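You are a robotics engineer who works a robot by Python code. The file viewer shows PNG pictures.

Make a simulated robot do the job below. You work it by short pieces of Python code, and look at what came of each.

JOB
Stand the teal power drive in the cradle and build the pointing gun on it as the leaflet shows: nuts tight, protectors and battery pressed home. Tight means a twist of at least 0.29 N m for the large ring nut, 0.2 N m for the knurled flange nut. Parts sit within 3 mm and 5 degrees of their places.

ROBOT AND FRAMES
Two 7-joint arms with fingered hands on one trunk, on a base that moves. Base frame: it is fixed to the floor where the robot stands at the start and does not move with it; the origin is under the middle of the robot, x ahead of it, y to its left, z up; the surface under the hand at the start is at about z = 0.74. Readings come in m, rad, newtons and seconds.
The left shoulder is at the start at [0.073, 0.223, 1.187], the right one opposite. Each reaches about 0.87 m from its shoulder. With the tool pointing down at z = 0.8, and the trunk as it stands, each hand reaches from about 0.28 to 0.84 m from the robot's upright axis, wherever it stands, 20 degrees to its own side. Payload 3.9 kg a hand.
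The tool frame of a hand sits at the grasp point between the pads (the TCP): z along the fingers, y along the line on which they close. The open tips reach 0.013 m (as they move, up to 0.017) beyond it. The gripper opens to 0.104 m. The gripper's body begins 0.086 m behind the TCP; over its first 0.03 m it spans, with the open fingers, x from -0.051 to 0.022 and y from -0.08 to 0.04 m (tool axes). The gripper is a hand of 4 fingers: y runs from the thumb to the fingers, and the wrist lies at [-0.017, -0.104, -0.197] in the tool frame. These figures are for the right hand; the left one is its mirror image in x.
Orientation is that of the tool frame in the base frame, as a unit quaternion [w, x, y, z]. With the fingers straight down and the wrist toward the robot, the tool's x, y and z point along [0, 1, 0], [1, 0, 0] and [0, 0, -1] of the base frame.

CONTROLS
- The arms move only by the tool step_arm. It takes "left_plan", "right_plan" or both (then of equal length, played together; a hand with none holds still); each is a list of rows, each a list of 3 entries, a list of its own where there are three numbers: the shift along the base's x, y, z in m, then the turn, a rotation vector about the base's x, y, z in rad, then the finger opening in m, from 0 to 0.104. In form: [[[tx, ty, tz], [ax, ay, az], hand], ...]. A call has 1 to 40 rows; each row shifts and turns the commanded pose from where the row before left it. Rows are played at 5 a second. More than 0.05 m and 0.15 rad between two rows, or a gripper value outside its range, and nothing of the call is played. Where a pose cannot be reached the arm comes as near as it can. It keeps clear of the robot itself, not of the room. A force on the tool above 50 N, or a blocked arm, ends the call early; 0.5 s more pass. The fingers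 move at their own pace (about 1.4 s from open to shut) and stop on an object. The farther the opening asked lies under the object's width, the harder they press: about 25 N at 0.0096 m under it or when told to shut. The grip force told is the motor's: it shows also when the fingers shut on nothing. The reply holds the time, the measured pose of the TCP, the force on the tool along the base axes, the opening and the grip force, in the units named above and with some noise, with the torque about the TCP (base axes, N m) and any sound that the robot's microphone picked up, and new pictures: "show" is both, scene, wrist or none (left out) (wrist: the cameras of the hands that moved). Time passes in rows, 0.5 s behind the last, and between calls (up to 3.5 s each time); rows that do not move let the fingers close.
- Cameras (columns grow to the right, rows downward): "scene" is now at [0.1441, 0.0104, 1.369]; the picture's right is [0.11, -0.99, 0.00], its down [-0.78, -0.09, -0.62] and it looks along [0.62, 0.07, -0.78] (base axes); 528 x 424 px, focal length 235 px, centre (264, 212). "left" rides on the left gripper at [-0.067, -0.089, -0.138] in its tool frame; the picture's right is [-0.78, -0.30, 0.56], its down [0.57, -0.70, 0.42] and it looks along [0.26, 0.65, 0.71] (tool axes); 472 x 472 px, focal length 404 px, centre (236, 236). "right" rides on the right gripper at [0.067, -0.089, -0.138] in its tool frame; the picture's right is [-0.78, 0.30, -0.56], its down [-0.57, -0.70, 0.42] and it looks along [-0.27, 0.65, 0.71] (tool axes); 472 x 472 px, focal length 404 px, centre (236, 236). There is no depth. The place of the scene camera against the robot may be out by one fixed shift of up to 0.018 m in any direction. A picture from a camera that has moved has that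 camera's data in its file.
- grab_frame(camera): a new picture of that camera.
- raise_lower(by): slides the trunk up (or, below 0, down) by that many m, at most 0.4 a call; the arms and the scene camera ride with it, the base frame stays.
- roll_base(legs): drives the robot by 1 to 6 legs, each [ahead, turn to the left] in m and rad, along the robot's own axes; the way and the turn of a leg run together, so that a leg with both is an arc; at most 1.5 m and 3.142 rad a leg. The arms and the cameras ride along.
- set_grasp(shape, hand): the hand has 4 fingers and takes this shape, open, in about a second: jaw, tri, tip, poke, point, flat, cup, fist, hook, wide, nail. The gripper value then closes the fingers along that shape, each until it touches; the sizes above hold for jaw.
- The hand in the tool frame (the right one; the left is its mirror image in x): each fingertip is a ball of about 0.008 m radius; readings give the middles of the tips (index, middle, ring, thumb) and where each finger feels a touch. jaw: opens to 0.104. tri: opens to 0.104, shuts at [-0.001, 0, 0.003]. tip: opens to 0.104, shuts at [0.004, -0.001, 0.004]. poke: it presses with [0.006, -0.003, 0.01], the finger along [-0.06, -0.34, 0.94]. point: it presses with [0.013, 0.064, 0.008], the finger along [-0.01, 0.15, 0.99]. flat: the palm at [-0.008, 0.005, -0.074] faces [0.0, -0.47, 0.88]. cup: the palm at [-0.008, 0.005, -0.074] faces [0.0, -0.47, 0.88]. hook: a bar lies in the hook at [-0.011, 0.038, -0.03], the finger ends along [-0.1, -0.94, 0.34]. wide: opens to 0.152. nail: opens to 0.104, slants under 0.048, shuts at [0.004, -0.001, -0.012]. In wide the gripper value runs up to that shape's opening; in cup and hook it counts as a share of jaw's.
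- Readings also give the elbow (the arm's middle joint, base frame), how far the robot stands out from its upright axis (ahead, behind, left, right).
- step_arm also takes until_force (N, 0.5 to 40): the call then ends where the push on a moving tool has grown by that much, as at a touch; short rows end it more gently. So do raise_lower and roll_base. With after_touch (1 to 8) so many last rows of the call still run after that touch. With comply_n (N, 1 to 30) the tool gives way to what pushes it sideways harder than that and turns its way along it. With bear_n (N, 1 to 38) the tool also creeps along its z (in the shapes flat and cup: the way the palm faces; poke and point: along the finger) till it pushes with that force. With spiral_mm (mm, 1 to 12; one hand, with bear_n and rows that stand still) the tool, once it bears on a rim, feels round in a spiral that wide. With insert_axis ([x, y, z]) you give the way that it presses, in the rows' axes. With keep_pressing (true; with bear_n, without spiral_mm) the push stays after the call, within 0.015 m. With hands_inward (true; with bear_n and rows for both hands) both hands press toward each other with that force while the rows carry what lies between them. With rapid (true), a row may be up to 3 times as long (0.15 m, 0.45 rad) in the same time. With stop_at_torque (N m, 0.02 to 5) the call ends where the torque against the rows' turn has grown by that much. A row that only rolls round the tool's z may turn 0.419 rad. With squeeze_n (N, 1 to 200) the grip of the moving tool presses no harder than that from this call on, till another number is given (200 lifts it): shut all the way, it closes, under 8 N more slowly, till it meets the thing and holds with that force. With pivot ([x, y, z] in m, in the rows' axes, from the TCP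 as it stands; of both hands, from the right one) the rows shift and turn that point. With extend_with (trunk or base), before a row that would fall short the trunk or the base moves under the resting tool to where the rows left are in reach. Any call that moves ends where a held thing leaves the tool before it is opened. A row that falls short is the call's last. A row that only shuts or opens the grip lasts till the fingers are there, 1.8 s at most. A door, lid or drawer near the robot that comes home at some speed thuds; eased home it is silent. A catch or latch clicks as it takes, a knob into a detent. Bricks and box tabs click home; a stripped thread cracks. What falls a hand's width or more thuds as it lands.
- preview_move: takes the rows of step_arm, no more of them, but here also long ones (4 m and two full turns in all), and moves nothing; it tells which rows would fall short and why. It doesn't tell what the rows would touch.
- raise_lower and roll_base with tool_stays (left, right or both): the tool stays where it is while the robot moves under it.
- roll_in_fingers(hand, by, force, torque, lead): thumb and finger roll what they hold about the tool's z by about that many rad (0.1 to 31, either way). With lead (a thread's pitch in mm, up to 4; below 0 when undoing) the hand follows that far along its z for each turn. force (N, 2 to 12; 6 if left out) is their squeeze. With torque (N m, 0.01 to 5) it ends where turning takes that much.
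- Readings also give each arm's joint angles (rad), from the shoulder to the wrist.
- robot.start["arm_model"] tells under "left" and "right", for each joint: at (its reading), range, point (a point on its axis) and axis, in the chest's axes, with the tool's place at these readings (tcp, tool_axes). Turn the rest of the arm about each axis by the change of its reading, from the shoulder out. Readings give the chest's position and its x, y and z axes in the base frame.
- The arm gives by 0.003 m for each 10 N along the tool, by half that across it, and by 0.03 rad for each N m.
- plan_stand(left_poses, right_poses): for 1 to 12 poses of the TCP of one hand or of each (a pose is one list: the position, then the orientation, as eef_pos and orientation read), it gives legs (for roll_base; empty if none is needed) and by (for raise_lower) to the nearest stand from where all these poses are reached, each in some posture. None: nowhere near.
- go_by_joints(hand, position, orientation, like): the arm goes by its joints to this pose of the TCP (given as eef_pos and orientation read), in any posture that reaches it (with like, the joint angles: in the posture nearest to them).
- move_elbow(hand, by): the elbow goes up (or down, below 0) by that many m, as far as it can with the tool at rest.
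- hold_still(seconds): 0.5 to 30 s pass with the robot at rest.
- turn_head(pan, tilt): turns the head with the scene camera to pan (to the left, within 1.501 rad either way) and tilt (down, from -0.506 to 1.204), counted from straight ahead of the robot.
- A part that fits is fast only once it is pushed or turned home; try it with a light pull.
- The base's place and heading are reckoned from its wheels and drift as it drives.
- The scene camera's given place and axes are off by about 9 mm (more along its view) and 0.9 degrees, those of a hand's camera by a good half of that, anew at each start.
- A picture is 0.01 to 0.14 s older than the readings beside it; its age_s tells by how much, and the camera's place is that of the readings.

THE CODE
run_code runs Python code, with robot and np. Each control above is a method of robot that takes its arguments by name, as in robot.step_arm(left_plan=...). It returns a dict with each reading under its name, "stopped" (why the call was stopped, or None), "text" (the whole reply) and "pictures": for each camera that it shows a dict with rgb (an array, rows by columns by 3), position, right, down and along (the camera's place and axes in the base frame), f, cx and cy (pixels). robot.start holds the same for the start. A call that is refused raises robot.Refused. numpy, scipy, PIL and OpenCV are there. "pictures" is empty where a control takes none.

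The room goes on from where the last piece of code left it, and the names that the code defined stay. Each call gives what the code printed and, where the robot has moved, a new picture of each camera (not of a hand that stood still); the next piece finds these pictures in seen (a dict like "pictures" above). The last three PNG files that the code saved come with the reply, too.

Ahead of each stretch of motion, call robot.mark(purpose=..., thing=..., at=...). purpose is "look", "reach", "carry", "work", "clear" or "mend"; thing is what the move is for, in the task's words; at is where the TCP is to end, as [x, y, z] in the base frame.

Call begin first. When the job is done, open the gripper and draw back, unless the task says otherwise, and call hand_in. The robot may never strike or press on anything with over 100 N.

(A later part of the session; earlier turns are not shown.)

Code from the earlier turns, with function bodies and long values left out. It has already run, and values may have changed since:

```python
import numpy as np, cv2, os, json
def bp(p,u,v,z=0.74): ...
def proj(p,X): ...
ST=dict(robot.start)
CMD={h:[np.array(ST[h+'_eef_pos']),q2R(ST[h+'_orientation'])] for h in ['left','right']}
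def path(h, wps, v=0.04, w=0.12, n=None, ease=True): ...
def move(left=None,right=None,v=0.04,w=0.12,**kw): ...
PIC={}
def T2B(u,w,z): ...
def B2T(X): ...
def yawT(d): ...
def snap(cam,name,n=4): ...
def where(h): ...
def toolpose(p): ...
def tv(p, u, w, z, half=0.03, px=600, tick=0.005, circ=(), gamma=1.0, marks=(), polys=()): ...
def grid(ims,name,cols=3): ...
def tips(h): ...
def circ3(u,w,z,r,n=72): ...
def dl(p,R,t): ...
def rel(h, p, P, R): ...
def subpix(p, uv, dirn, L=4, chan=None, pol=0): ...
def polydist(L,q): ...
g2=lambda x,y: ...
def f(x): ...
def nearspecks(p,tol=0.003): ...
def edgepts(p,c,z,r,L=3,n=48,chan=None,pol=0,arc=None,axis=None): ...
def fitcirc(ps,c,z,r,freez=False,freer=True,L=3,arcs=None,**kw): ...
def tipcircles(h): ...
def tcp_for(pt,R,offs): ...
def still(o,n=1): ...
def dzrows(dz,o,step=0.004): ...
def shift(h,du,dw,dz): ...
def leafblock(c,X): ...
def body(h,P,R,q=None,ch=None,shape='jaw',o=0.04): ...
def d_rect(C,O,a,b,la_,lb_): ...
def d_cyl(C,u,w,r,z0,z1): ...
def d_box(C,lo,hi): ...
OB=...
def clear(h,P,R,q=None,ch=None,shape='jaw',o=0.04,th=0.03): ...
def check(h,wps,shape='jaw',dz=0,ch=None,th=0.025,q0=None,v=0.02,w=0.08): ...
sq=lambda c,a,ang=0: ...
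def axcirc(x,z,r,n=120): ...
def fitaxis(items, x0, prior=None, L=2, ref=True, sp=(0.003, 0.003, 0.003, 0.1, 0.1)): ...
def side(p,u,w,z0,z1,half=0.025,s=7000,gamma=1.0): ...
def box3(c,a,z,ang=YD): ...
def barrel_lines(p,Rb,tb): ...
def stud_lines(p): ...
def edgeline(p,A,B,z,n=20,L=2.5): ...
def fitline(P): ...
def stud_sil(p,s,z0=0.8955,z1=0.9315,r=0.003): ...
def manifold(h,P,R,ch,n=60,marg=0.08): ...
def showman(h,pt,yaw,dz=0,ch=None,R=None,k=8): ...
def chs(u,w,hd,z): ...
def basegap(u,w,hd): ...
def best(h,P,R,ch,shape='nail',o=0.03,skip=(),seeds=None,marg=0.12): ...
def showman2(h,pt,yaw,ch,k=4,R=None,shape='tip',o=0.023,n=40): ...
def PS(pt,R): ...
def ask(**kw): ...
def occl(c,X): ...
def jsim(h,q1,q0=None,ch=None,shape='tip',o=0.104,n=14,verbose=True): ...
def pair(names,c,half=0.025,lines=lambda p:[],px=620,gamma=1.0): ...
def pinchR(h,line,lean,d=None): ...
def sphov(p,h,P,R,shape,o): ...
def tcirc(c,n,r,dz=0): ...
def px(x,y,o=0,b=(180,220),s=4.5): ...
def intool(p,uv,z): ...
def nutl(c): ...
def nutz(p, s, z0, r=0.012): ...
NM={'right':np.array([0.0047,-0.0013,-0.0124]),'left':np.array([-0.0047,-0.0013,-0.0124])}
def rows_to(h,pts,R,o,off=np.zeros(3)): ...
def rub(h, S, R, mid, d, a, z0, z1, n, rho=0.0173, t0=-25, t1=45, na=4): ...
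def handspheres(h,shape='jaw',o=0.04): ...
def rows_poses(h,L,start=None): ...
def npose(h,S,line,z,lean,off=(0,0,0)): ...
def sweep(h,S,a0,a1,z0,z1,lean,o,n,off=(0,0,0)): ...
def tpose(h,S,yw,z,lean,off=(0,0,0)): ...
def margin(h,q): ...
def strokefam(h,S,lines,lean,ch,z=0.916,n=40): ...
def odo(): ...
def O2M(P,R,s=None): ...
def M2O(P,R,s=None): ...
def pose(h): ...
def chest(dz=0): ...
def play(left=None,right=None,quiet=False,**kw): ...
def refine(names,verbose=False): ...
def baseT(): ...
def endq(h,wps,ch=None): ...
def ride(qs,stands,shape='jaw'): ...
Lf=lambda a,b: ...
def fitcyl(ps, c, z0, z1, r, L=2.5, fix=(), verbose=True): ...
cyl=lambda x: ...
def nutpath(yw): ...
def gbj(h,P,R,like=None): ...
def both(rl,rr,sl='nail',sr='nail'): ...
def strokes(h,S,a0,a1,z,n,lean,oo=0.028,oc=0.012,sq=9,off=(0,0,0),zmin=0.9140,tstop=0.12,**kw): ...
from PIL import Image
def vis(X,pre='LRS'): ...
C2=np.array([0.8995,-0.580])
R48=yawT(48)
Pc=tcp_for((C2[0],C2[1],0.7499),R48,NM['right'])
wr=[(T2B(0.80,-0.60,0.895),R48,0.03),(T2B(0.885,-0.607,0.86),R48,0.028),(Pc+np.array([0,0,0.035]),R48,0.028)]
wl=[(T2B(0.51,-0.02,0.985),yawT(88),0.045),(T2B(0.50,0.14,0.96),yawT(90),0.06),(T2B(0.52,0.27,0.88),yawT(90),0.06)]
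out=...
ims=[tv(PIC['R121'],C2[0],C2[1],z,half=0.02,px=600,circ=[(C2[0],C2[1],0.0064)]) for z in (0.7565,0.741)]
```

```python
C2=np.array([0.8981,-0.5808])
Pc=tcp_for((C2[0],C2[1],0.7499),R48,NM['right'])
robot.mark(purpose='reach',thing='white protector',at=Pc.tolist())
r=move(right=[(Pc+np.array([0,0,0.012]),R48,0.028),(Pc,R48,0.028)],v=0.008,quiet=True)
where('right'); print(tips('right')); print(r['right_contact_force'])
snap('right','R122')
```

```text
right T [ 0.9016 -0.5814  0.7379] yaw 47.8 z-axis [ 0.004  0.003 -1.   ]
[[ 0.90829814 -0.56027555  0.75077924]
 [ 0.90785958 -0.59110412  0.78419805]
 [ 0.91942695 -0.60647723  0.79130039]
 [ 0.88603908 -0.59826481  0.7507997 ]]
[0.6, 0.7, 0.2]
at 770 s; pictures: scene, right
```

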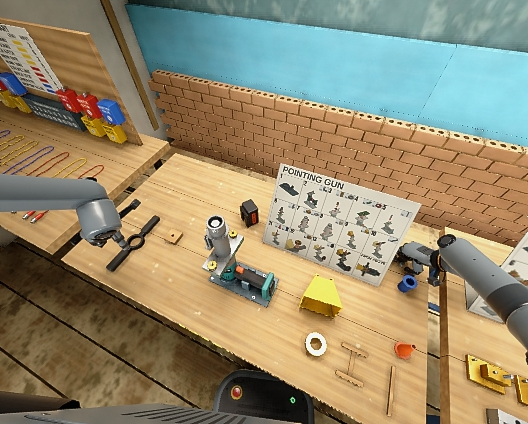

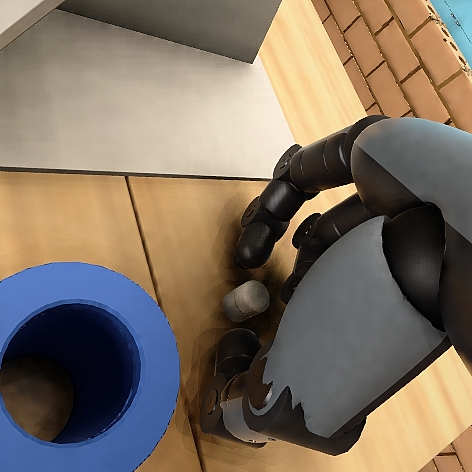

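```python
t=tips('right')
ims=[tv(PIC['R122'],C2[0],C2[1],z,half=0.025,px=600,circ=[(C2[0],C2[1],0.0064),(t[0][0],t[0][1],0.008),(t[3][0],t[3][1],0.008)]) for z in (0.7565,0.7508,0.741)]
grid(ims,'c2.png')
print(ST['right_fingertips'])
```

```text
[[0.0092, 0.0202, -0.0128], [-0.0112, -0.0028, -0.0463], [-0.0301, -0.0064, -0.0534], [0.0002, -0.0229, -0.013]]
at 770 s; pictures: c2.png
```

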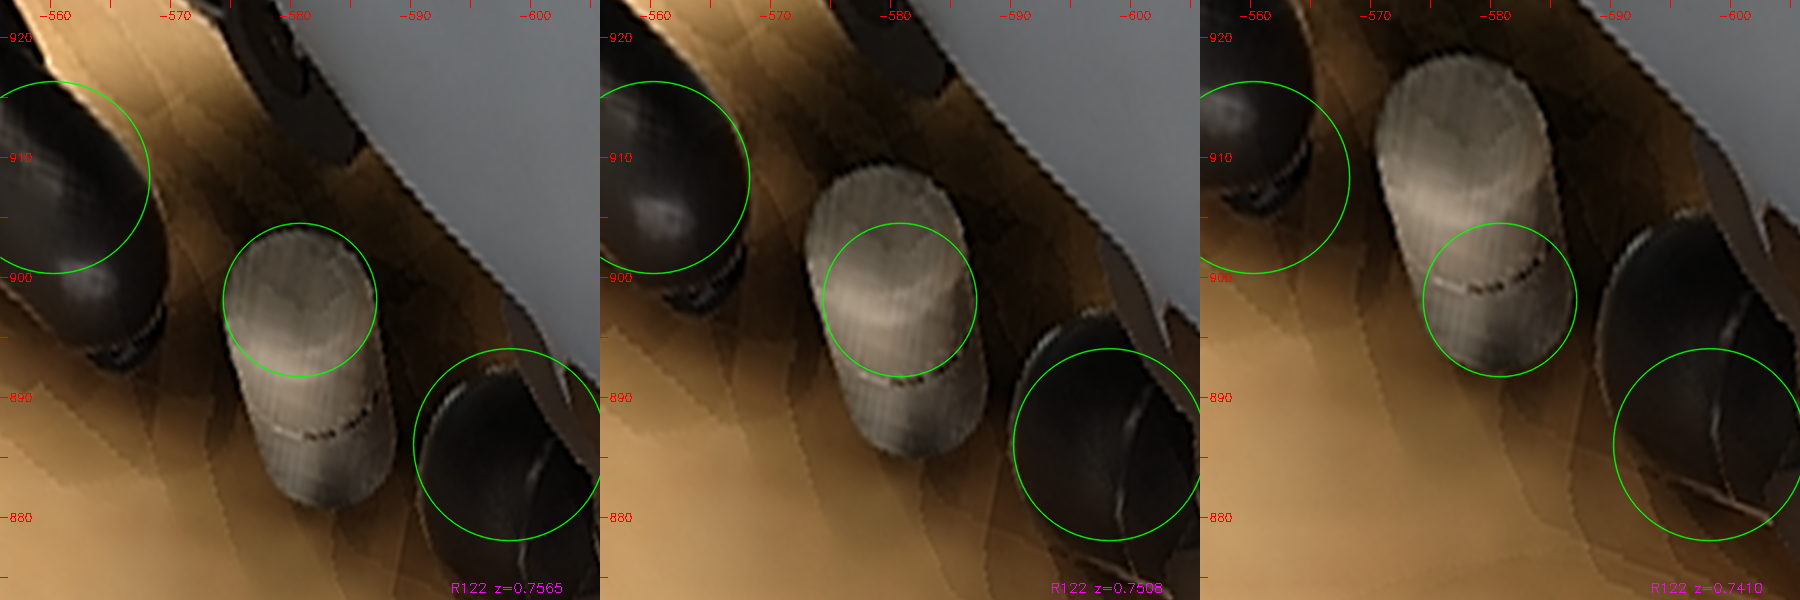

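```python
Pc=tcp_for((C2[0]+0.0007,C2[1]-0.0010,0.7499),R48,NM['right'])
r=play(right=rows_poses('right',[(Pc,R48,0.024)])+still(0.018,1)+still(0.0,4),squeeze_n=4)
print(tips('right'))
snap('right','R123')
```

```text
right meas-cmd mm [-0.9 -0.1  0.7] rad [ 0.003 -0.003 -0.003]
t 772.4 stopped: None
  right P [1.0163, -0.3507, 0.7382] F [0.0, 0.2, -0.3] T [0.0, 0.0, 0.02] open 0.0084 grip 3.8 q [0.43, 0.78, -0.64, 0.82, 1.74, -0.6, -1.06]
   left_mean force : [-0.2, -0.12, -0.23]
   right_mean force : [-0.28, 0.06, 0.06]
   right_touch : [[0.0063, 0.0042, -0.0116], None, None, [0.0014, -0.0075, -0.0128]]
   right joints allow a turn about the tool's z of : [0.0, -0.175]
[[ 0.90329326 -0.57161454  0.75063556]
 [ 0.90819979 -0.5936996   0.79119658]
 [ 0.92045575 -0.60875781  0.79930225]
 [ 0.8913608  -0.59521854  0.75193093]]
at 772 s; pictures: scene, right
```

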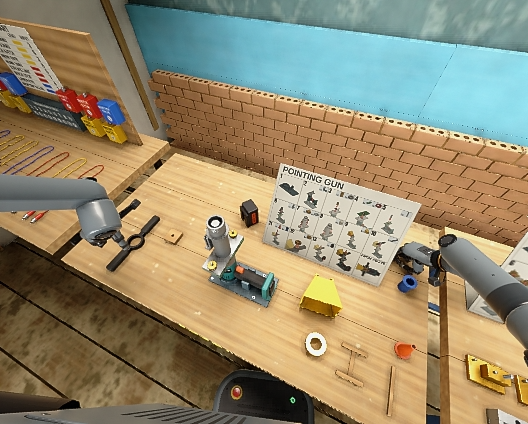

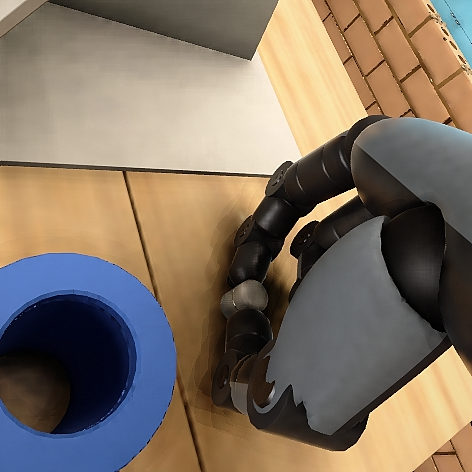

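```python
STF=np.array([0.6775,-0.0545])
P,R=CMD['right']
R83=yawT(83)
CAPO=np.array([0.0040,-0.0016,-0.003])  # cap bottom centre in the tool frame
Ph=tcp_for((STF[0],STF[1],0.9315+0.014),R83,CAPO); print(B2T(Ph))
wr=[(P+np.array([0,0,0.04]),R48,0),(T2B(0.885,-0.607,0.86),R48,0),(T2B(0.78,-0.56,0.93),yawT(55),0),(T2B(0.69,-0.28,0.98),yawT(78),0),(Ph+T2B(0.012,-0.02,0.025)-T2B(0,0,0),R83,0),(Ph+np.array([0,0,0.012]),R83,0),(Ph,R83,0)]
check('right',wr,'nail')
check('right',wr+[(Ph-np.array([0,0,0.026]),R83,0)],'nail')
```

```text
[ 0.68166518 -0.0533994   0.9425    ]
right ik 0.0002 q [0.8, 0.34, -1.12, 1.59, 0.77, -0.95, 0.15] clear {'sleeve': (0.021, [0.868, -0.623, 0.8]), 'cap2': (0.002, [0.905, -0.565, 0.76]), 'leaf': (0.018, [0.889, -0.551, 0.932]), 'barrel': (0.015, [0.676, -0.058, 1.052])}
right ik 0.0002 q [0.77, 0.32, -1.14, 1.53, 0.75, -0.9, 0.13] clear {'sleeve': (0.021, [0.868, -0.623, 0.8]), 'cap2': (0.002, [0.905, -0.565, 0.761]), 'leaf': (0.017, [0.888, -0.55, 0.933]), 'barrel': (0.012, [0.676, -0.058, 1.026]), 'drive': (0.016, [0.673, -0.037, 0.928])}
at 772 s; pictures: none, as the robot has not moved
```

```python
del OB['cap2']
robot.mark(purpose='carry',thing='white protector',at=Ph.tolist())
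wr[1]=(T2B(0.882,-0.612,0.86),R48,0)
rows=dzrows(0.024,0.0,step=0.008)
r=play(right=rows,quiet=True)
rows=path('right',wr[1:-1],v=0.035)
print(len(rows))
r=play(right=rows,quiet=True)
r=move(right=[wr[-1]],v=0.005)
where('right');print(tips('right'))
snap('right','R124');snap('scene','S124')
```

```text
24
right meas-cmd mm [-1.1 -1.2 -2.4] rad [ 0.008  0.    -0.007]
t 779.8 stopped: None
  right P [0.6744, 0.1105, 0.9401] F [0.2, 0.7, -0.6] T [0.0, 0.01, 0.0] open 0.0078 grip 3.6 q [0.78, 0.34, -1.11, 1.61, 0.74, -0.96, 0.16]
   right_touch : [[0.0058, 0.0031, -0.0116], None, None, [0.0025, -0.0092, -0.0133]]
   right joints allow a turn about the tool's z of : [1.571, -1.396]
right T [ 0.6803 -0.0543  0.9401] yaw 82.6 z-axis [ 0.001  0.008 -1.   ]
[[ 0.67289343 -0.04478714  0.95216448]
 [ 0.69056677 -0.05921086  0.99357836]
 [ 0.70952076 -0.0646541   1.00116368]
 [ 0.67784005 -0.06962875  0.95197633]]
at 780 s; pictures: scene, right
```

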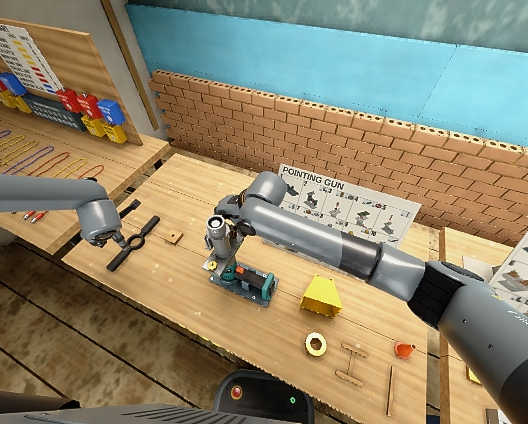

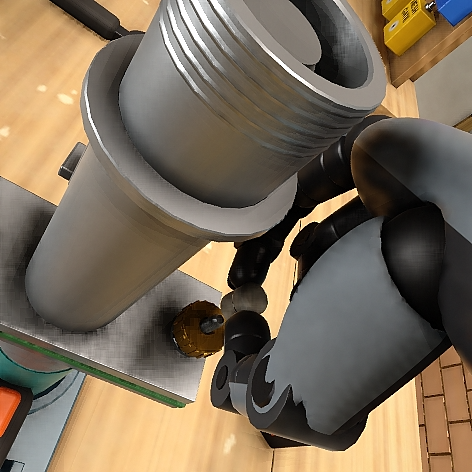

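```python
p=PIC['R124']
Pm,Rm=toolpose(p)
cb=B2T(Pm+Rm@CAPO); print(cb)
def toolcirc(p,c,r,n=48,ax=(0,0,1)):
    Pm,Rm=toolpose(p); ax=np.array(ax,float); ax/=np.linalg.norm(ax)
    e1=np.cross(ax,[0,1,0.01]); e1/=np.linalg.norm(e1); e2=np.cross(ax,e1)
    a=np.linspace(0,2*np.pi,n)
    return np.array([Pm+Rm@(np.array(c)+r*(np.cos(t)*e1+np.sin(t)*e2)) for t in a])
import cv2
def ov(p,box,s,lines,gamma=1.0,cols=None):
    x0,y0,x1,y1=box
    im=p['rgb'].astype(np.float32)/255
    im=(np.clip(im,0,1)**gamma*255).astype(np.uint8)
    M=np.array([[s,0,-x0*s+ (s-1)/2],[0,s,-y0*s+(s-1)/2]],float)
    im=cv2.warpAffine(im,M,(int((x1-x0)*s),int((y1-y0)*s)),flags=cv2.INTER_CUBIC)
    for i,L in enumerate(lines):
        uv=np.array([np.ravel(proj(p,X)) for X in L])
        q=((uv-[x0,y0])*s+(s-1)/2)
        c=(0,255,0) if cols is None else cols[i]
        cv2.polylines(im,[np.round(q*8).astype(np.int32)],False,c,1,cv2.LINE_AA,3)
    return im
print(circ3(0.6,0,0.9,0.01)[:2], T2B(0.61,0,0.9))
L=[toolcirc(p,CAPO,0.0064),toolcirc(p,CAPO+[0,0,-0.0155],0.0064),circ3(STF[0],STF[1],0.9305,0.003),circ3(STF[0],STF[1],0.919,0.003),circ3(STF[0],STF[1],0.919,0.012)]
a=ov(p,(160,260,290,370),7,L,0.6)
p2=PIC['R123']
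b=ov(p2,(160,260,290,370),7,[toolcirc(p2,CAPO,0.0064),toolcirc(p2,CAPO+[0,0,-0.0155],0.0064)],0.6)
Image.fromarray(np.hstack([a,b])).save('o.png')
```

```text
[ 0.67596827 -0.0556113   0.94447105]
[[0.59280498 0.14381328 0.9       ]
 [0.59256252 0.1446513  0.9       ]] [0.59280498 0.14381328 0.9       ]
at 780 s; pictures: o.png
```

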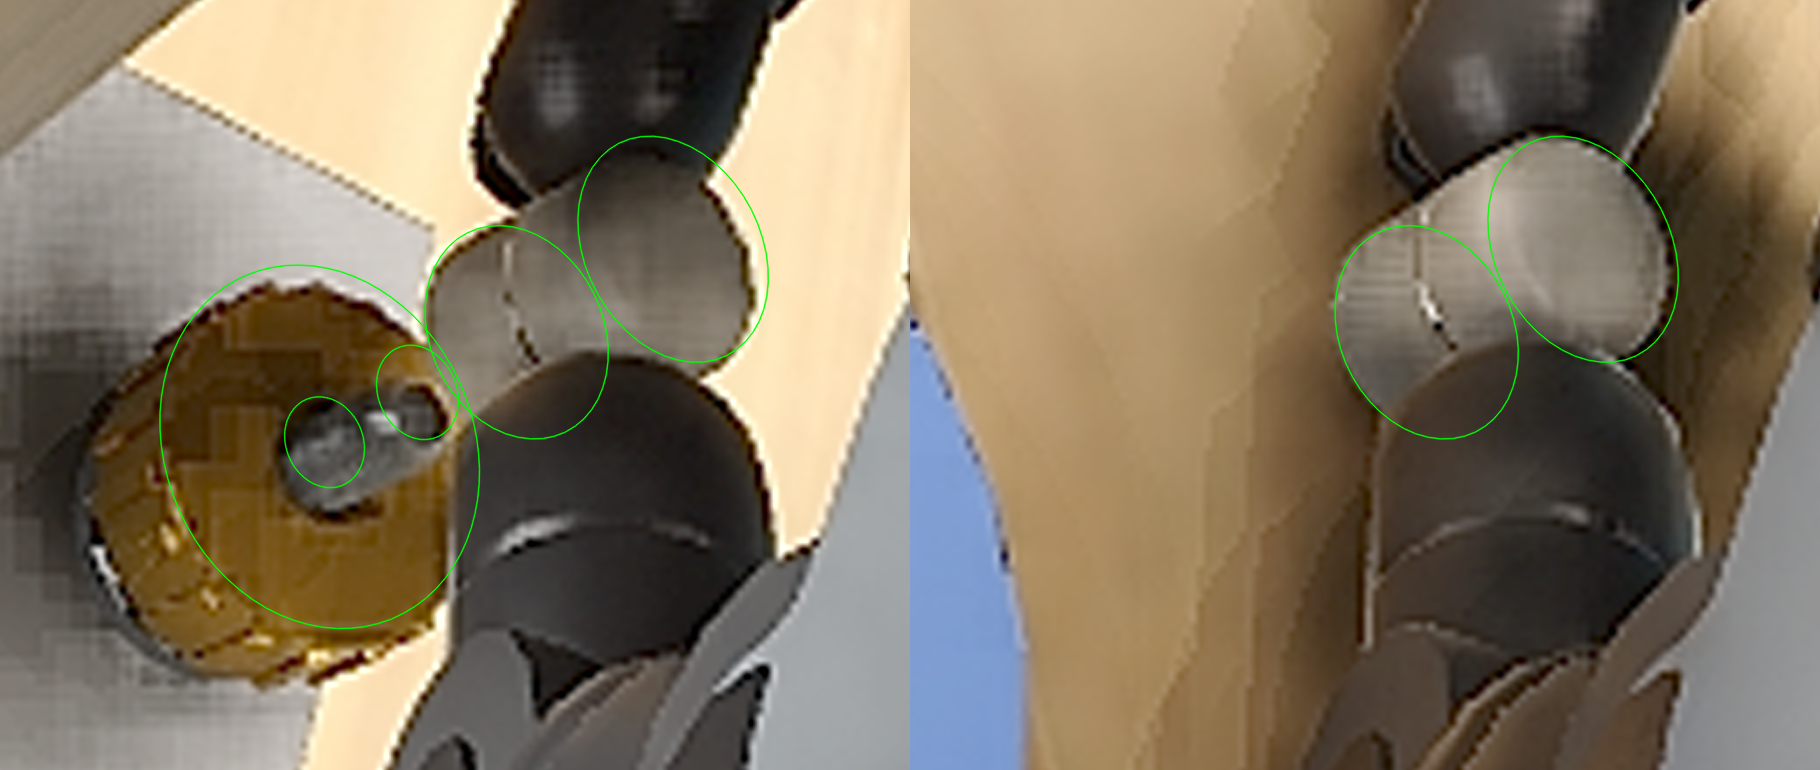

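```python
def px(box,s,x,y): return (box[0]+(x-(s-1)/2)/s, box[1]+(y-(s-1)/2)/s)
box=(160,260,290,370)
for z in (0.9305,0.9315): print(B2T(bp(p,*px(box,7,413,412),z)))
print(B2T(bp(p,*px(box,7,328,456),0.919)))
print(intool(p,px(box,7,516,340),-0.003), intool(p,px(box,7,660,265),-0.0185))
where('right'); print(B2T(CMD['right'][0]))
```

```text
[ 0.67753984 -0.0559026   0.9305    ]
[ 0.67704181 -0.05643668  0.9315    ]
[ 0.67801374 -0.05532202  0.919     ]
[ 0.00389485 -0.00222925 -0.003     ] [ 0.00448433 -0.00313759 -0.0185    ]
right T [ 0.6803 -0.0543  0.9401] yaw 82.6 z-axis [ 0.001  0.008 -1.   ]
[ 0.68166518 -0.0533994   0.9425    ]
at 780 s; pictures: none, as the robot has not moved
```

```python
CAPO=np.array([0.0038,-0.0021,-0.003]); SF=np.array([0.6775,-0.0558])
def capb(h='right'):
    Pm,Rm=pose(h); return B2T(Pm+Rm@CAPO)
P1=tcp_for((SF[0]+0.0008,SF[1]+0.0005,0.9315+0.0045),R83,CAPO)
r=move(right=[(P1,R83,0)],v=0.003)
print(capb())
snap('right','R125'); p=PIC['R125']
L=[toolcirc(p,CAPO,0.0064),toolcirc(p,CAPO+[0,0,-0.0155],0.0064),circ3(SF[0],SF[1],0.9305,0.003),circ3(SF[0],SF[1],0.919,0.003),circ3(SF[0],SF[1],0.919,0.012)]
Image.fromarray(ov(p,(170,250,300,360),7,L,0.6)).save('o.png')
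```

```text
right meas-cmd mm [ 0.1 -0.7  0.1] rad [ 0.008  0.    -0.007]
t 781.0 stopped: None
  right P [0.6763, 0.1109, 0.9331] F [-0.6, 0.3, -1.0] T [0.0, -0.02, 0.01] open 0.0076 grip 3.7 q [0.77, 0.33, -1.12, 1.58, 0.74, -0.93, 0.15]
   right_touch : [[0.005, 0.0041, -0.0104], None, None, [0.0015, -0.008, -0.0119]]
   right joints allow a turn about the tool's z of : [1.571, -1.396]
[ 0.67823148 -0.05600958  0.93608142]
at 781 s; pictures: scene, right, o.png
```

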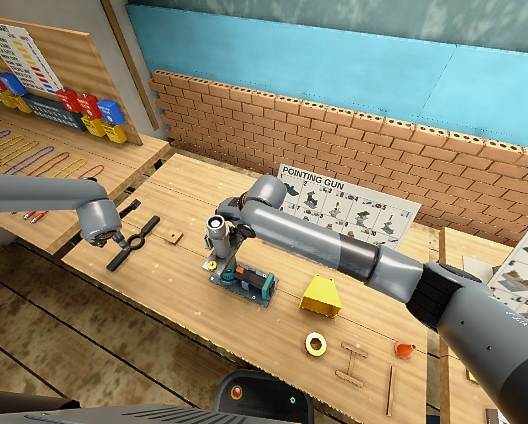

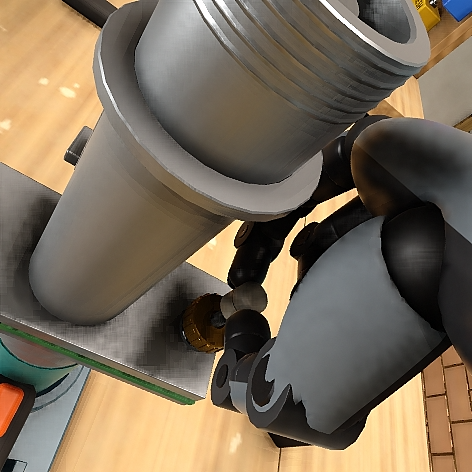

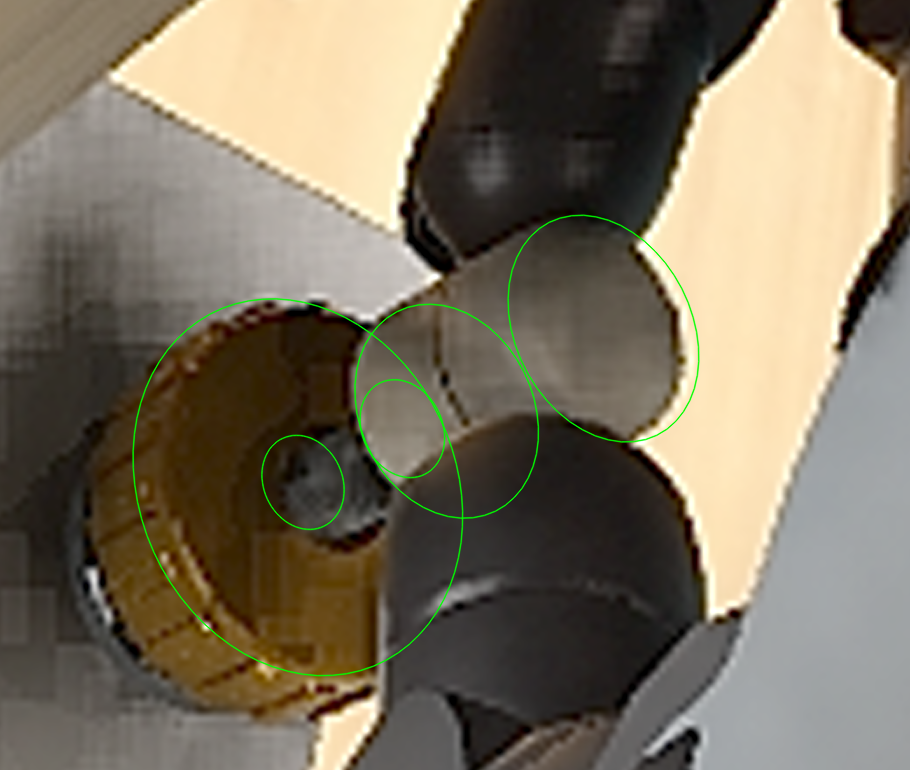

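```python
box=(170,250,300,360)
for z in (0.918,0.919,0.921): print(z,B2T(bp(p,*px(box,7,335,487),z)), B2T(bp(PIC['R124'],*px((160,260,290,370),7,328,456),z)))
print(B2T(toolpose(p)[0]), B2T(pose('right')[0]))
ims=[tv(PIC[k],0.678,-0.055,z,half=0.02,px=600,gamma=0.5,circ=[(0.678,-0.055,0.012),(0.678,-0.055,0.003)]) for k in ('R124','R125') for z in (0.919,0.9075,0.9047)]
grid(ims,'o.png')
```

```text
0.918 [ 0.68026549 -0.05463209  0.918     ] [ 0.67847817 -0.05482352  0.918     ]
0.919 [ 0.67977076 -0.05516361  0.919     ] [ 0.67801374 -0.05532202  0.919     ]
0.921 [ 0.67878131 -0.05622664  0.921     ] [ 0.67708489 -0.05631902  0.921     ]
[ 0.68145454 -0.05472849  0.93278474] [ 0.68227438 -0.05439215  0.9331    ]
at 781 s; pictures: o.png
```

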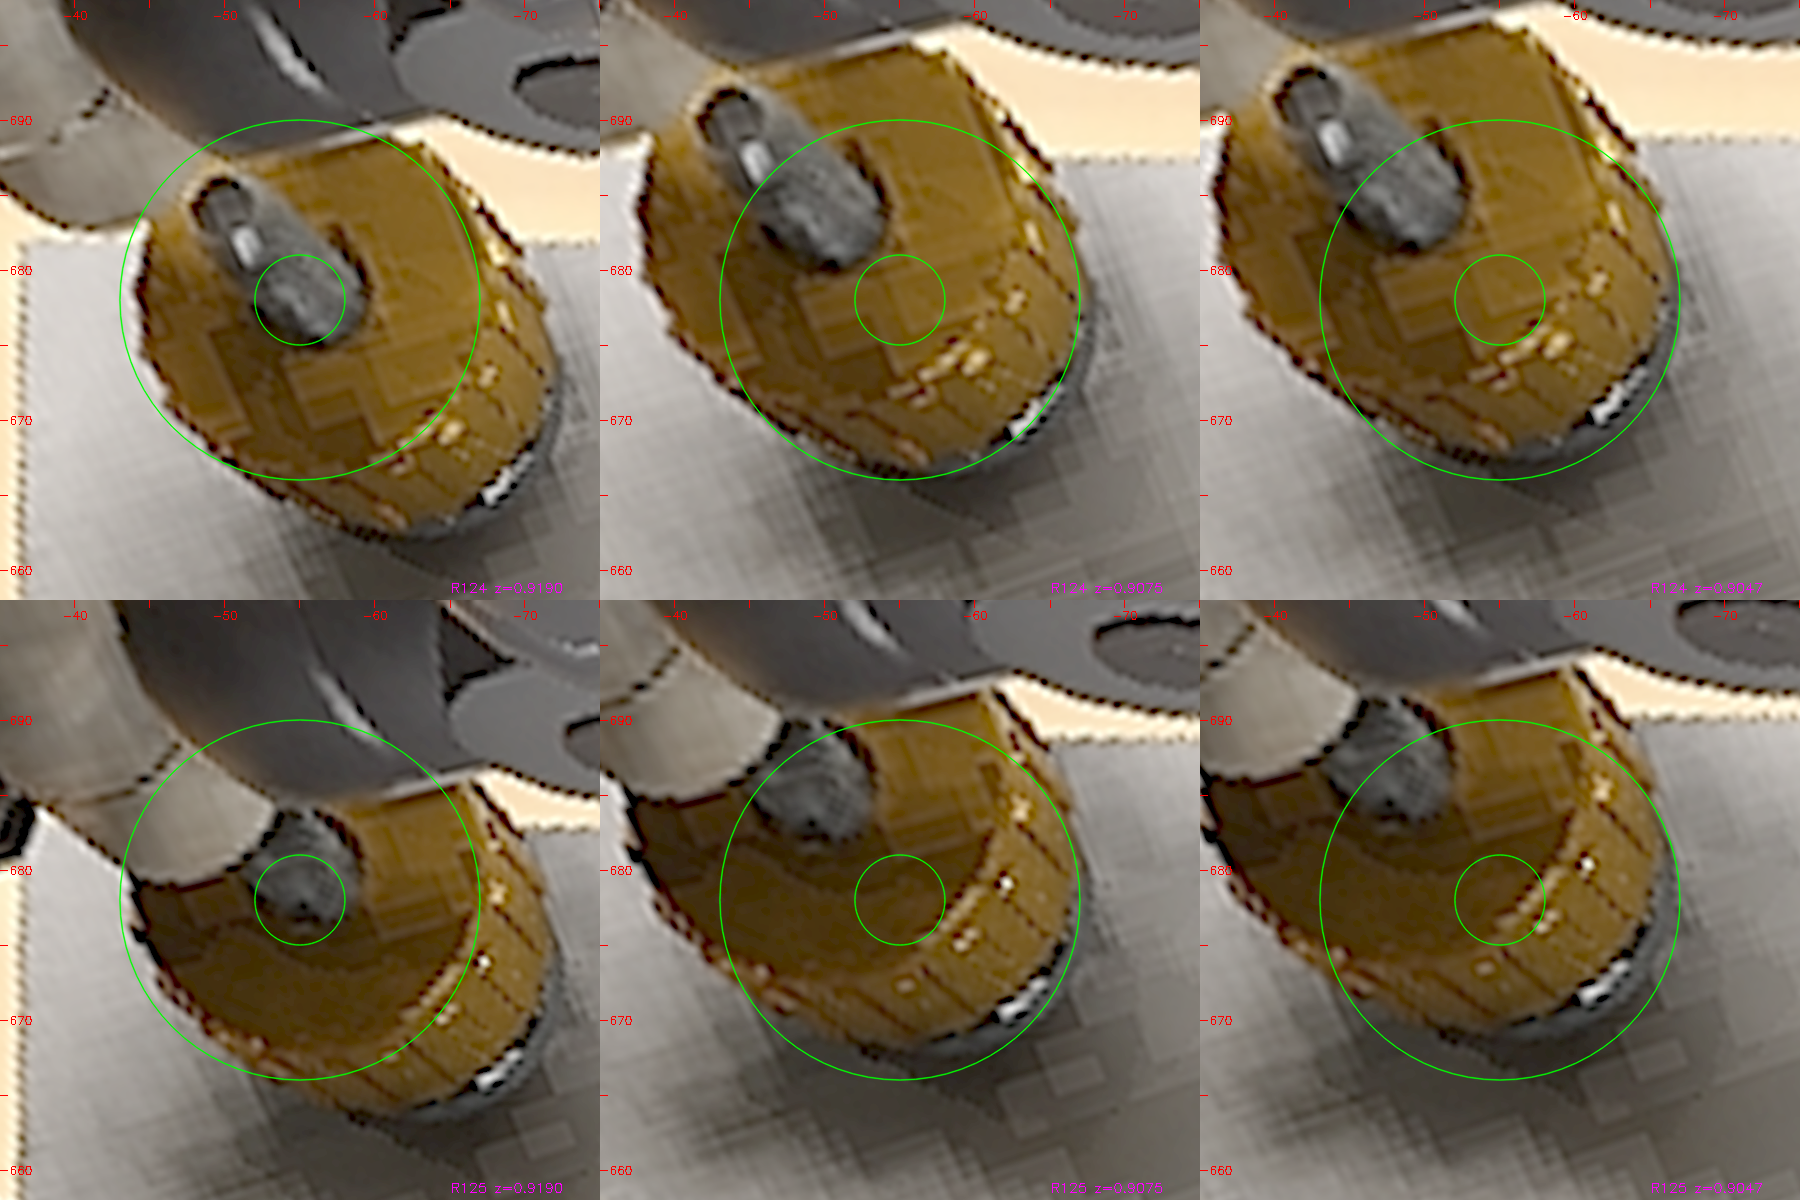

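```python
snap('right','R126'); p=PIC['R126']
Pm,Rm=toolpose(p); print(B2T(Pm),B2T(Pm+Rm@CAPO))
ims=[tv(PIC[k],0.678,-0.055,z,half=0.02,px=600,gamma=0.5,circ=[(0.678,-0.055,0.012),(0.678,-0.055,0.003)]) for k in ('R126',) for z in (0.919,0.9075)]
cb=B2T(Pm+Rm@CAPO)
ims.append(tv(p,0.678,-0.055,cb[2],half=0.02,px=600,gamma=0.5,circ=[(cb[0],cb[1],0.0064)]))
grid(ims,'o.png')
```

```text
[ 0.68145454 -0.05472849  0.93278474] [ 0.67741168 -0.05634676  0.93576576]
at 781 s; pictures: o.png
```

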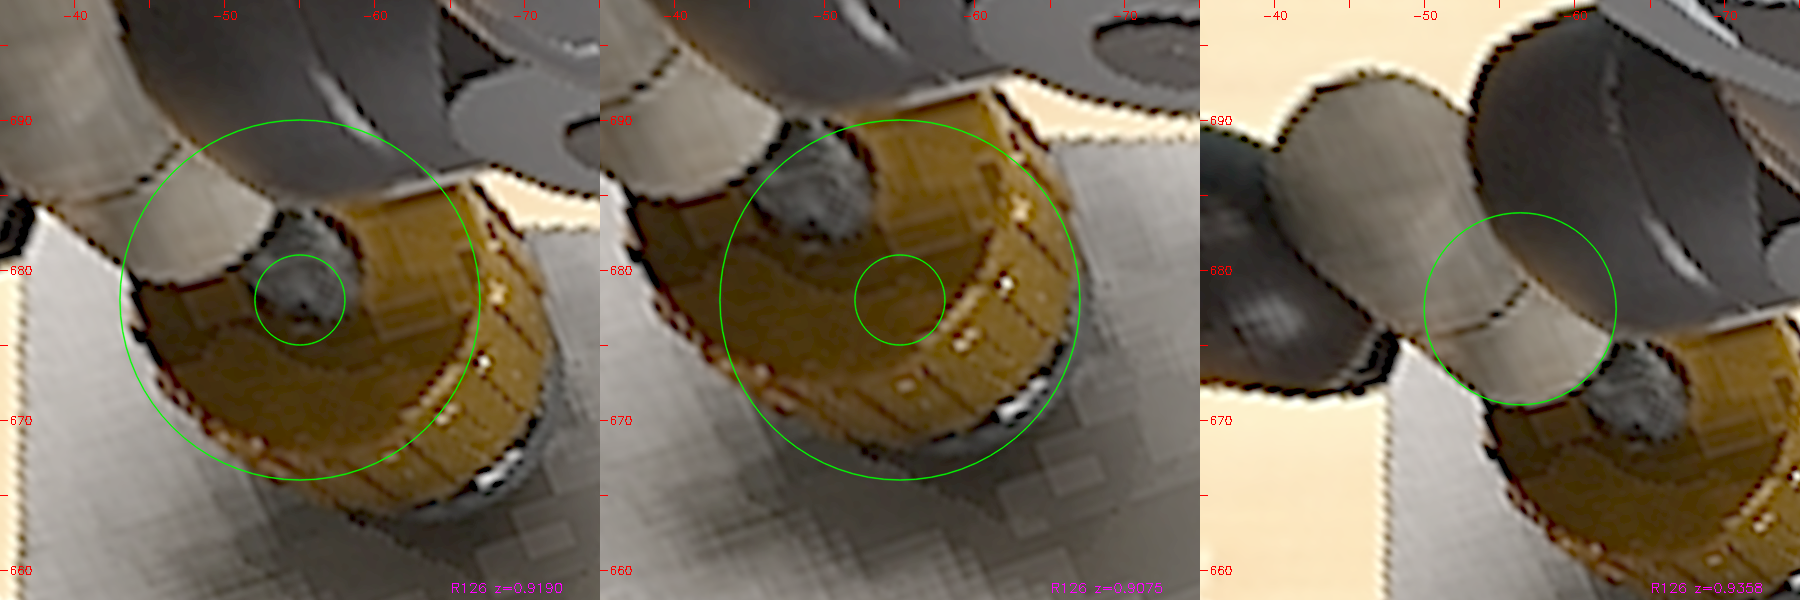

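```python
P,R=CMD['right']
d=T2B(0.0018,0.0009,-0.0025)-T2B(0,0,0)
r=play(right=rows_poses('right',[(P+d*0.5,R,0),(P+d,R,0)]))
snap('right','R127'); p=PIC['R127']
Pm,Rm=toolpose(p); cb=B2T(Pm+Rm@CAPO); print(B2T(Pm),cb)
ims=[tv(p,0.678,-0.055,z,half=0.02,px=600,gamma=0.5,circ=[(cb[0],cb[1],0.012),(cb[0],cb[1],0.003)]) for z in (0.919,0.9075)]
ims.append(tv(p,0.678,-0.055,cb[2],half=0.02,px=600,gamma=0.5,circ=[(cb[0],cb[1],0.0064)]))
grid(ims,'o.png')
```

```text
right meas-cmd mm [-0.3 -0.8  0.4] rad [ 0.008  0.    -0.007]
t 781.7 stopped: None
  right P [0.6774, 0.1121, 0.9309] F [0.0, 0.0, 0.3] T [-0.03, 0.0, -0.01] open 0.0076 grip 3.7 q [0.77, 0.33, -1.12, 1.57, 0.74, -0.93, 0.14]
   right_touch : [[0.0057, 0.0046, -0.0111], None, None, [0.0021, -0.0084, -0.0123]]
   right joints allow a turn about the tool's z of : [1.396, -1.396]
[ 0.68253999 -0.05380705  0.93072194] [ 0.67850045 -0.05542644  0.93370684]
at 782 s; pictures: scene, o.png
```

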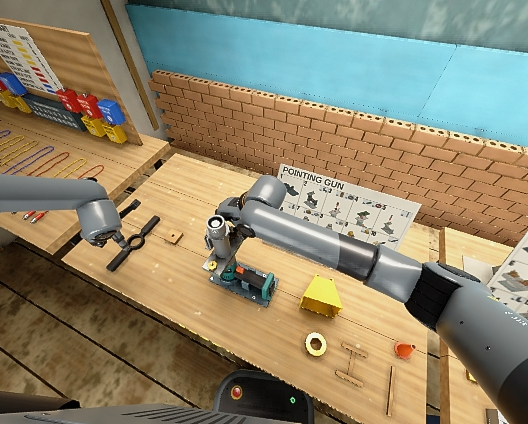

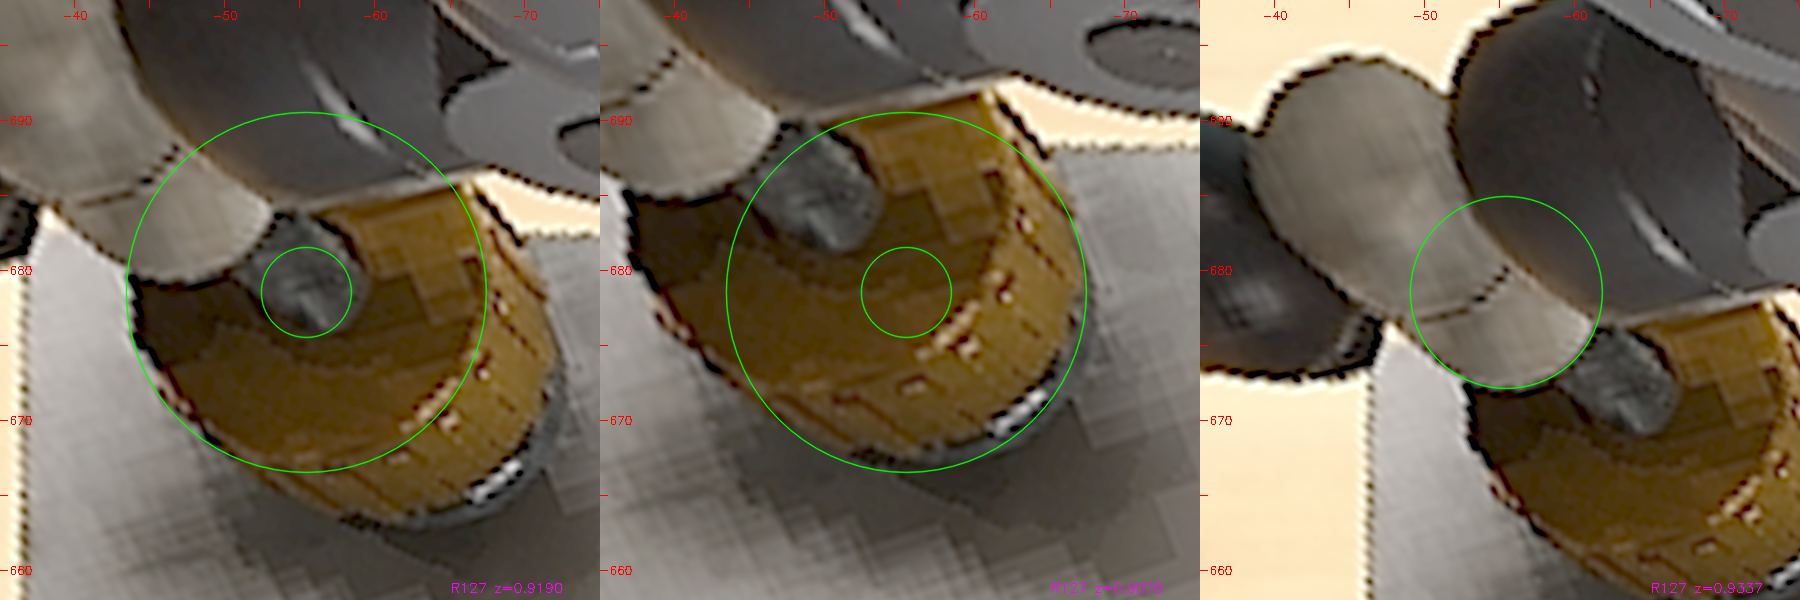

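```python
robot.mark(purpose='work',thing='white protector',at=(CMD['right'][0]-np.array([0,0,0.014])).tolist())
P,R=CMD['right']
d0=T2B(0.0004,0,0)-T2B(0,0,0)
r=play(right=rows_poses('right',[(P+d0+np.array([0,0,-z]),R,0) for z in np.arange(0.002,0.0141,0.002)]),until_force=2.0)
print(capb()); print(r['text'][:300])
snap('right','R128'); p=PIC['R128']
L=[toolcirc(p,CAPO,0.0064),toolcirc(p,CAPO+[0,0,-0.0155],0.0064)]
Image.fromarray(ov(p,(170,240,300,360),7,L,0.6)).save('o.png')
```

```text
right meas-cmd mm [-0.9 -1.6  3. ] rad [ 0.01   0.001 -0.007]
t 783.6 stopped: stopped in row 7 (right hand): the force on the tool changed by as much as was asked; the commanded pose now lies on the row's line, as far along as the tool got
  right P [0.6772, 0.1114, 0.9195] F [-0.7, -2.4, -1.7] T [0.03, -0.04, 0.0] open 0.0075 grip 4.6 q [0.76, 0.32, -1.13, 1.55, 0.74, -0.91, 0.13]
   right_touch : [[0.0057, 0.0041, -0.0104], None, None, [0.0025, -0.0081, -0.0121]]
   right joints allow a turn about the tool's z of : [1.396, -1.222]
   heard : snap
   stopped in row 7 (right hand) : the force on the tool changed by as much as was asked; the commanded pose now lies on the row's line, as far along as the tool got
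[ 0.67922373 -0.05574475  0.92247674]
clock: 783.6
left_eef_pos: [0.4401, 0.387, 0.8816]
left_orientation: [0.002, -0.124, 0.992, -0.001]
left_contact_force: [0.7, 0.5, 0.5]
left_wrist_torque: [-0.02, 0.01, 0.0]
left_opening: 0.0593
left_gripper_force: 0.0
left_shape: tri
left_fingertips: [[-0.0095, 0.0385, 0.0037], [0.0116, 0.0379, 0.0
at 784 s; pictures: scene, right, o.png
```

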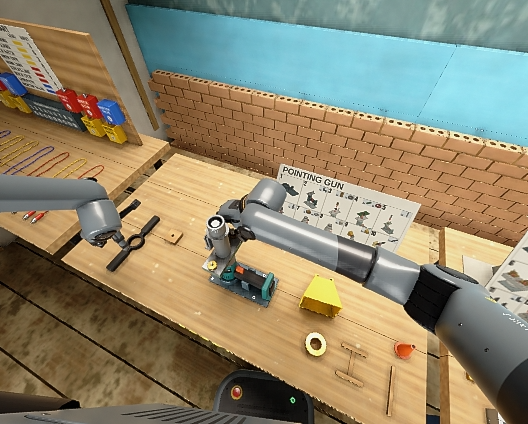

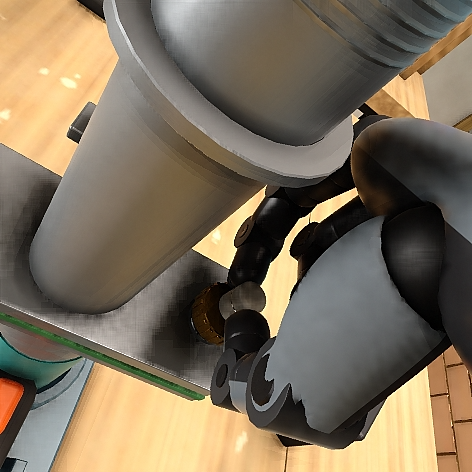

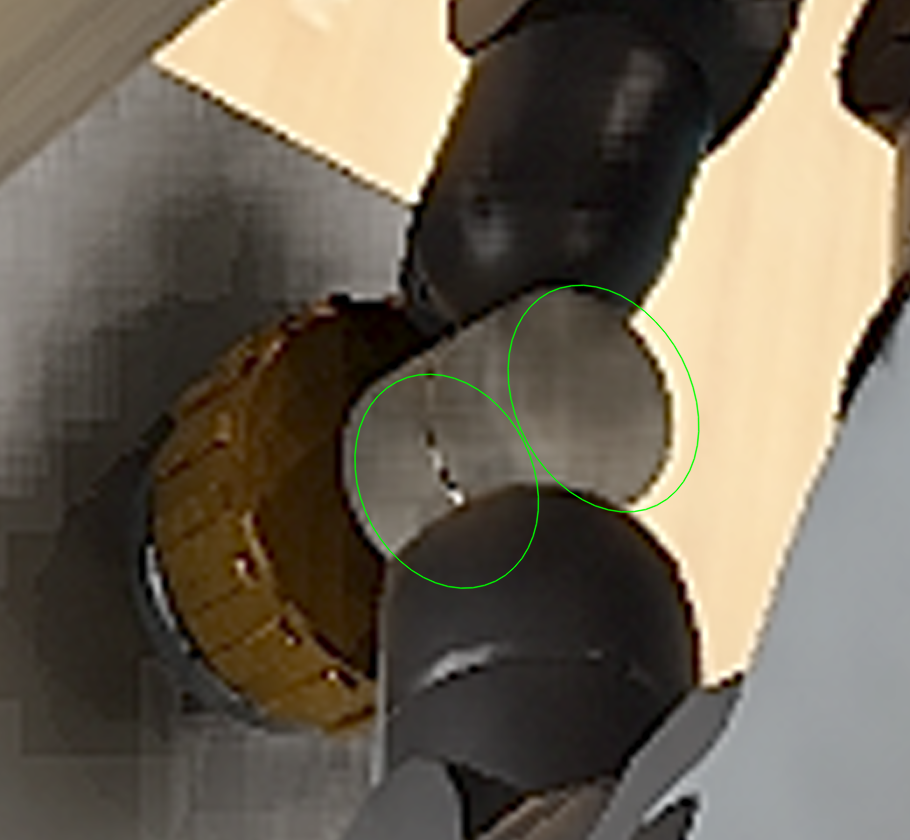

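```python
P,R=CMD['right']
z0=pose('right')[0][2]
r=play(right=still(0.0,4),bear_n=4,squeeze_n=8)
print(capb(), B2T(CMD['right'][0]))
r=play(right=dzrows(0.004,0.0,step=0.001),until_force=6.5)
print(capb(), B2T(CMD['right'][0]))
snap('right','R129'); p=PIC['R129']
L=[toolcirc(p,CAPO,0.0064),toolcirc(p,CAPO+[0,0,-0.0155],0.0064)]
Image.fromarray(ov(p,(170,240,300,360),7,L,0.6)).save('o.png')
```

```text
right meas-cmd mm [ 0.4  0.9 -0.8] rad [0.002 0.002 0.   ]
t 784.5 stopped: None
  right P [0.6776, 0.1123, 0.9187] F [-0.5, -2.6, 3.9] T [0.04, 0.0, 0.0] open 0.0077 grip 7.9 q [0.76, 0.32, -1.13, 1.54, 0.74, -0.9, 0.13]
   left_mean force : [-0.36, 0.21, -0.11]
   right_mean force : [-0.75, -1.98, 2.38]
   right_touch : [[0.0056, 0.0029, -0.0088], None, None, [0.0018, -0.0093, -0.0109]]
   right joints allow a turn about the tool's z of : [1.396, -1.222]
[ 0.6798318  -0.05497326  0.92167941] [ 0.68387102 -0.05334297  0.9187    ]
right meas-cmd mm [-0.1 -0.4 -3.3] rad [-0.     0.    -0.002]
t 785.5 stopped: None
  right P [0.6775, 0.1119, 0.9194] F [-2.1, -1.5, 0.3] T [0.02, -0.02, 0.01] open 0.0069 grip 7.9 q [0.76, 0.32, -1.13, 1.54, 0.74, -0.91, 0.13]
   right_touch : [[0.0057, 0.0037, -0.0092], None, None, [0.0023, -0.0093, -0.0136]]
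   right joints allow a turn about the tool's z of : [1.396, -1.222]
[ 0.67963598 -0.05532975  0.92237946] [ 0.68387102 -0.05334297  0.9227    ]
at 786 s; pictures: scene, o.png
```

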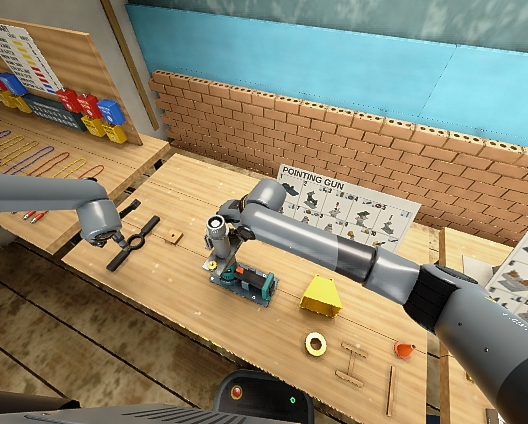

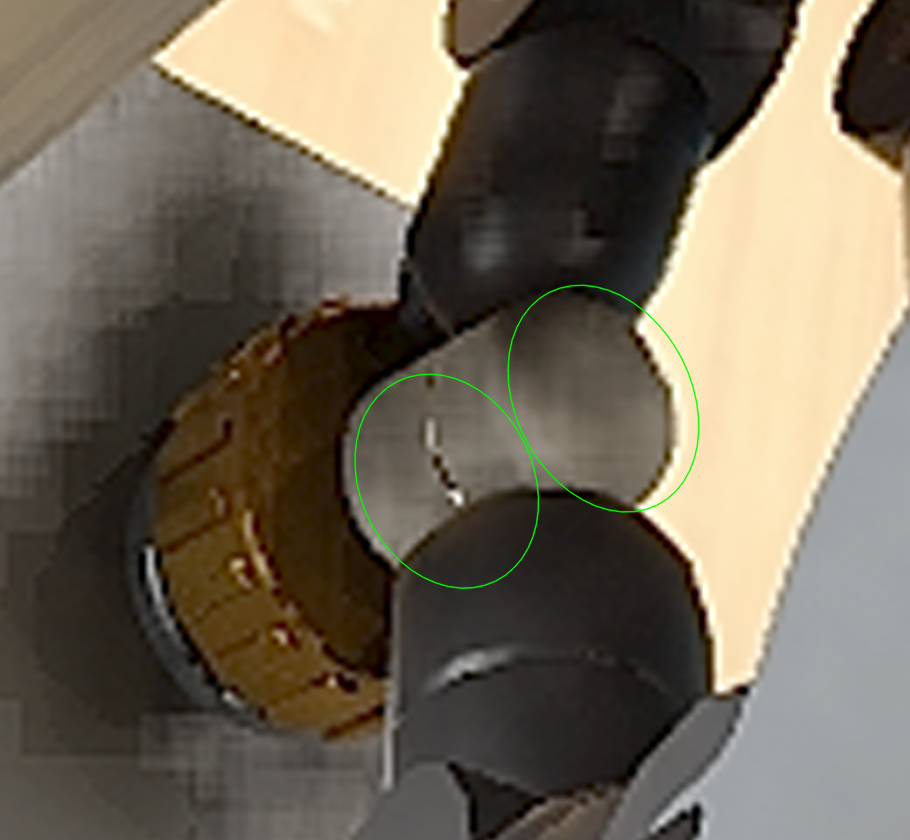

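```python
r=play(right=dzrows(0.004,0.0,step=0.001),until_force=2.5)
print(capb(), B2T(CMD['right'][0]))
snap('right','R130'); p=PIC['R130']
L=[toolcirc(p,CAPO,0.0064),toolcirc(p,CAPO+[0,0,-0.0155],0.0064)]
Image.fromarray(ov(p,(170,240,300,360),7,L,0.6)).save('o.png')
```

```text
right meas-cmd mm [-0.1  0.1 -6.5] rad [ 0.    -0.002 -0.002]
t 786.8 stopped: stopped in row 4 (right hand): the force on the tool changed by as much as was asked; the commanded pose now lies on the row's line, as far along as the tool got
  right P [0.6775, 0.1124, 0.9202] F [-1.6, -1.4, -1.6] T [0.07, -0.01, 0.0] open 0.0064 grip 8.0 q [0.76, 0.32, -1.12, 1.55, 0.74, -0.91, 0.13]
   right_touch : [[0.0065, 0.0036, -0.0092], None, None, [0.0015, -0.0088, -0.0123]]
   right joints allow a turn about the tool's z of : [1.396, -1.222]
   stopped in row 4 (right hand) : the force on the tool changed by as much as was asked; the commanded pose now lies on the row's line, as far along as the tool got
[ 0.67974948 -0.05484306  0.9231721 ] [ 0.68379778 -0.05322199  0.9202    ]
at 787 s; pictures: scene, o.png
```

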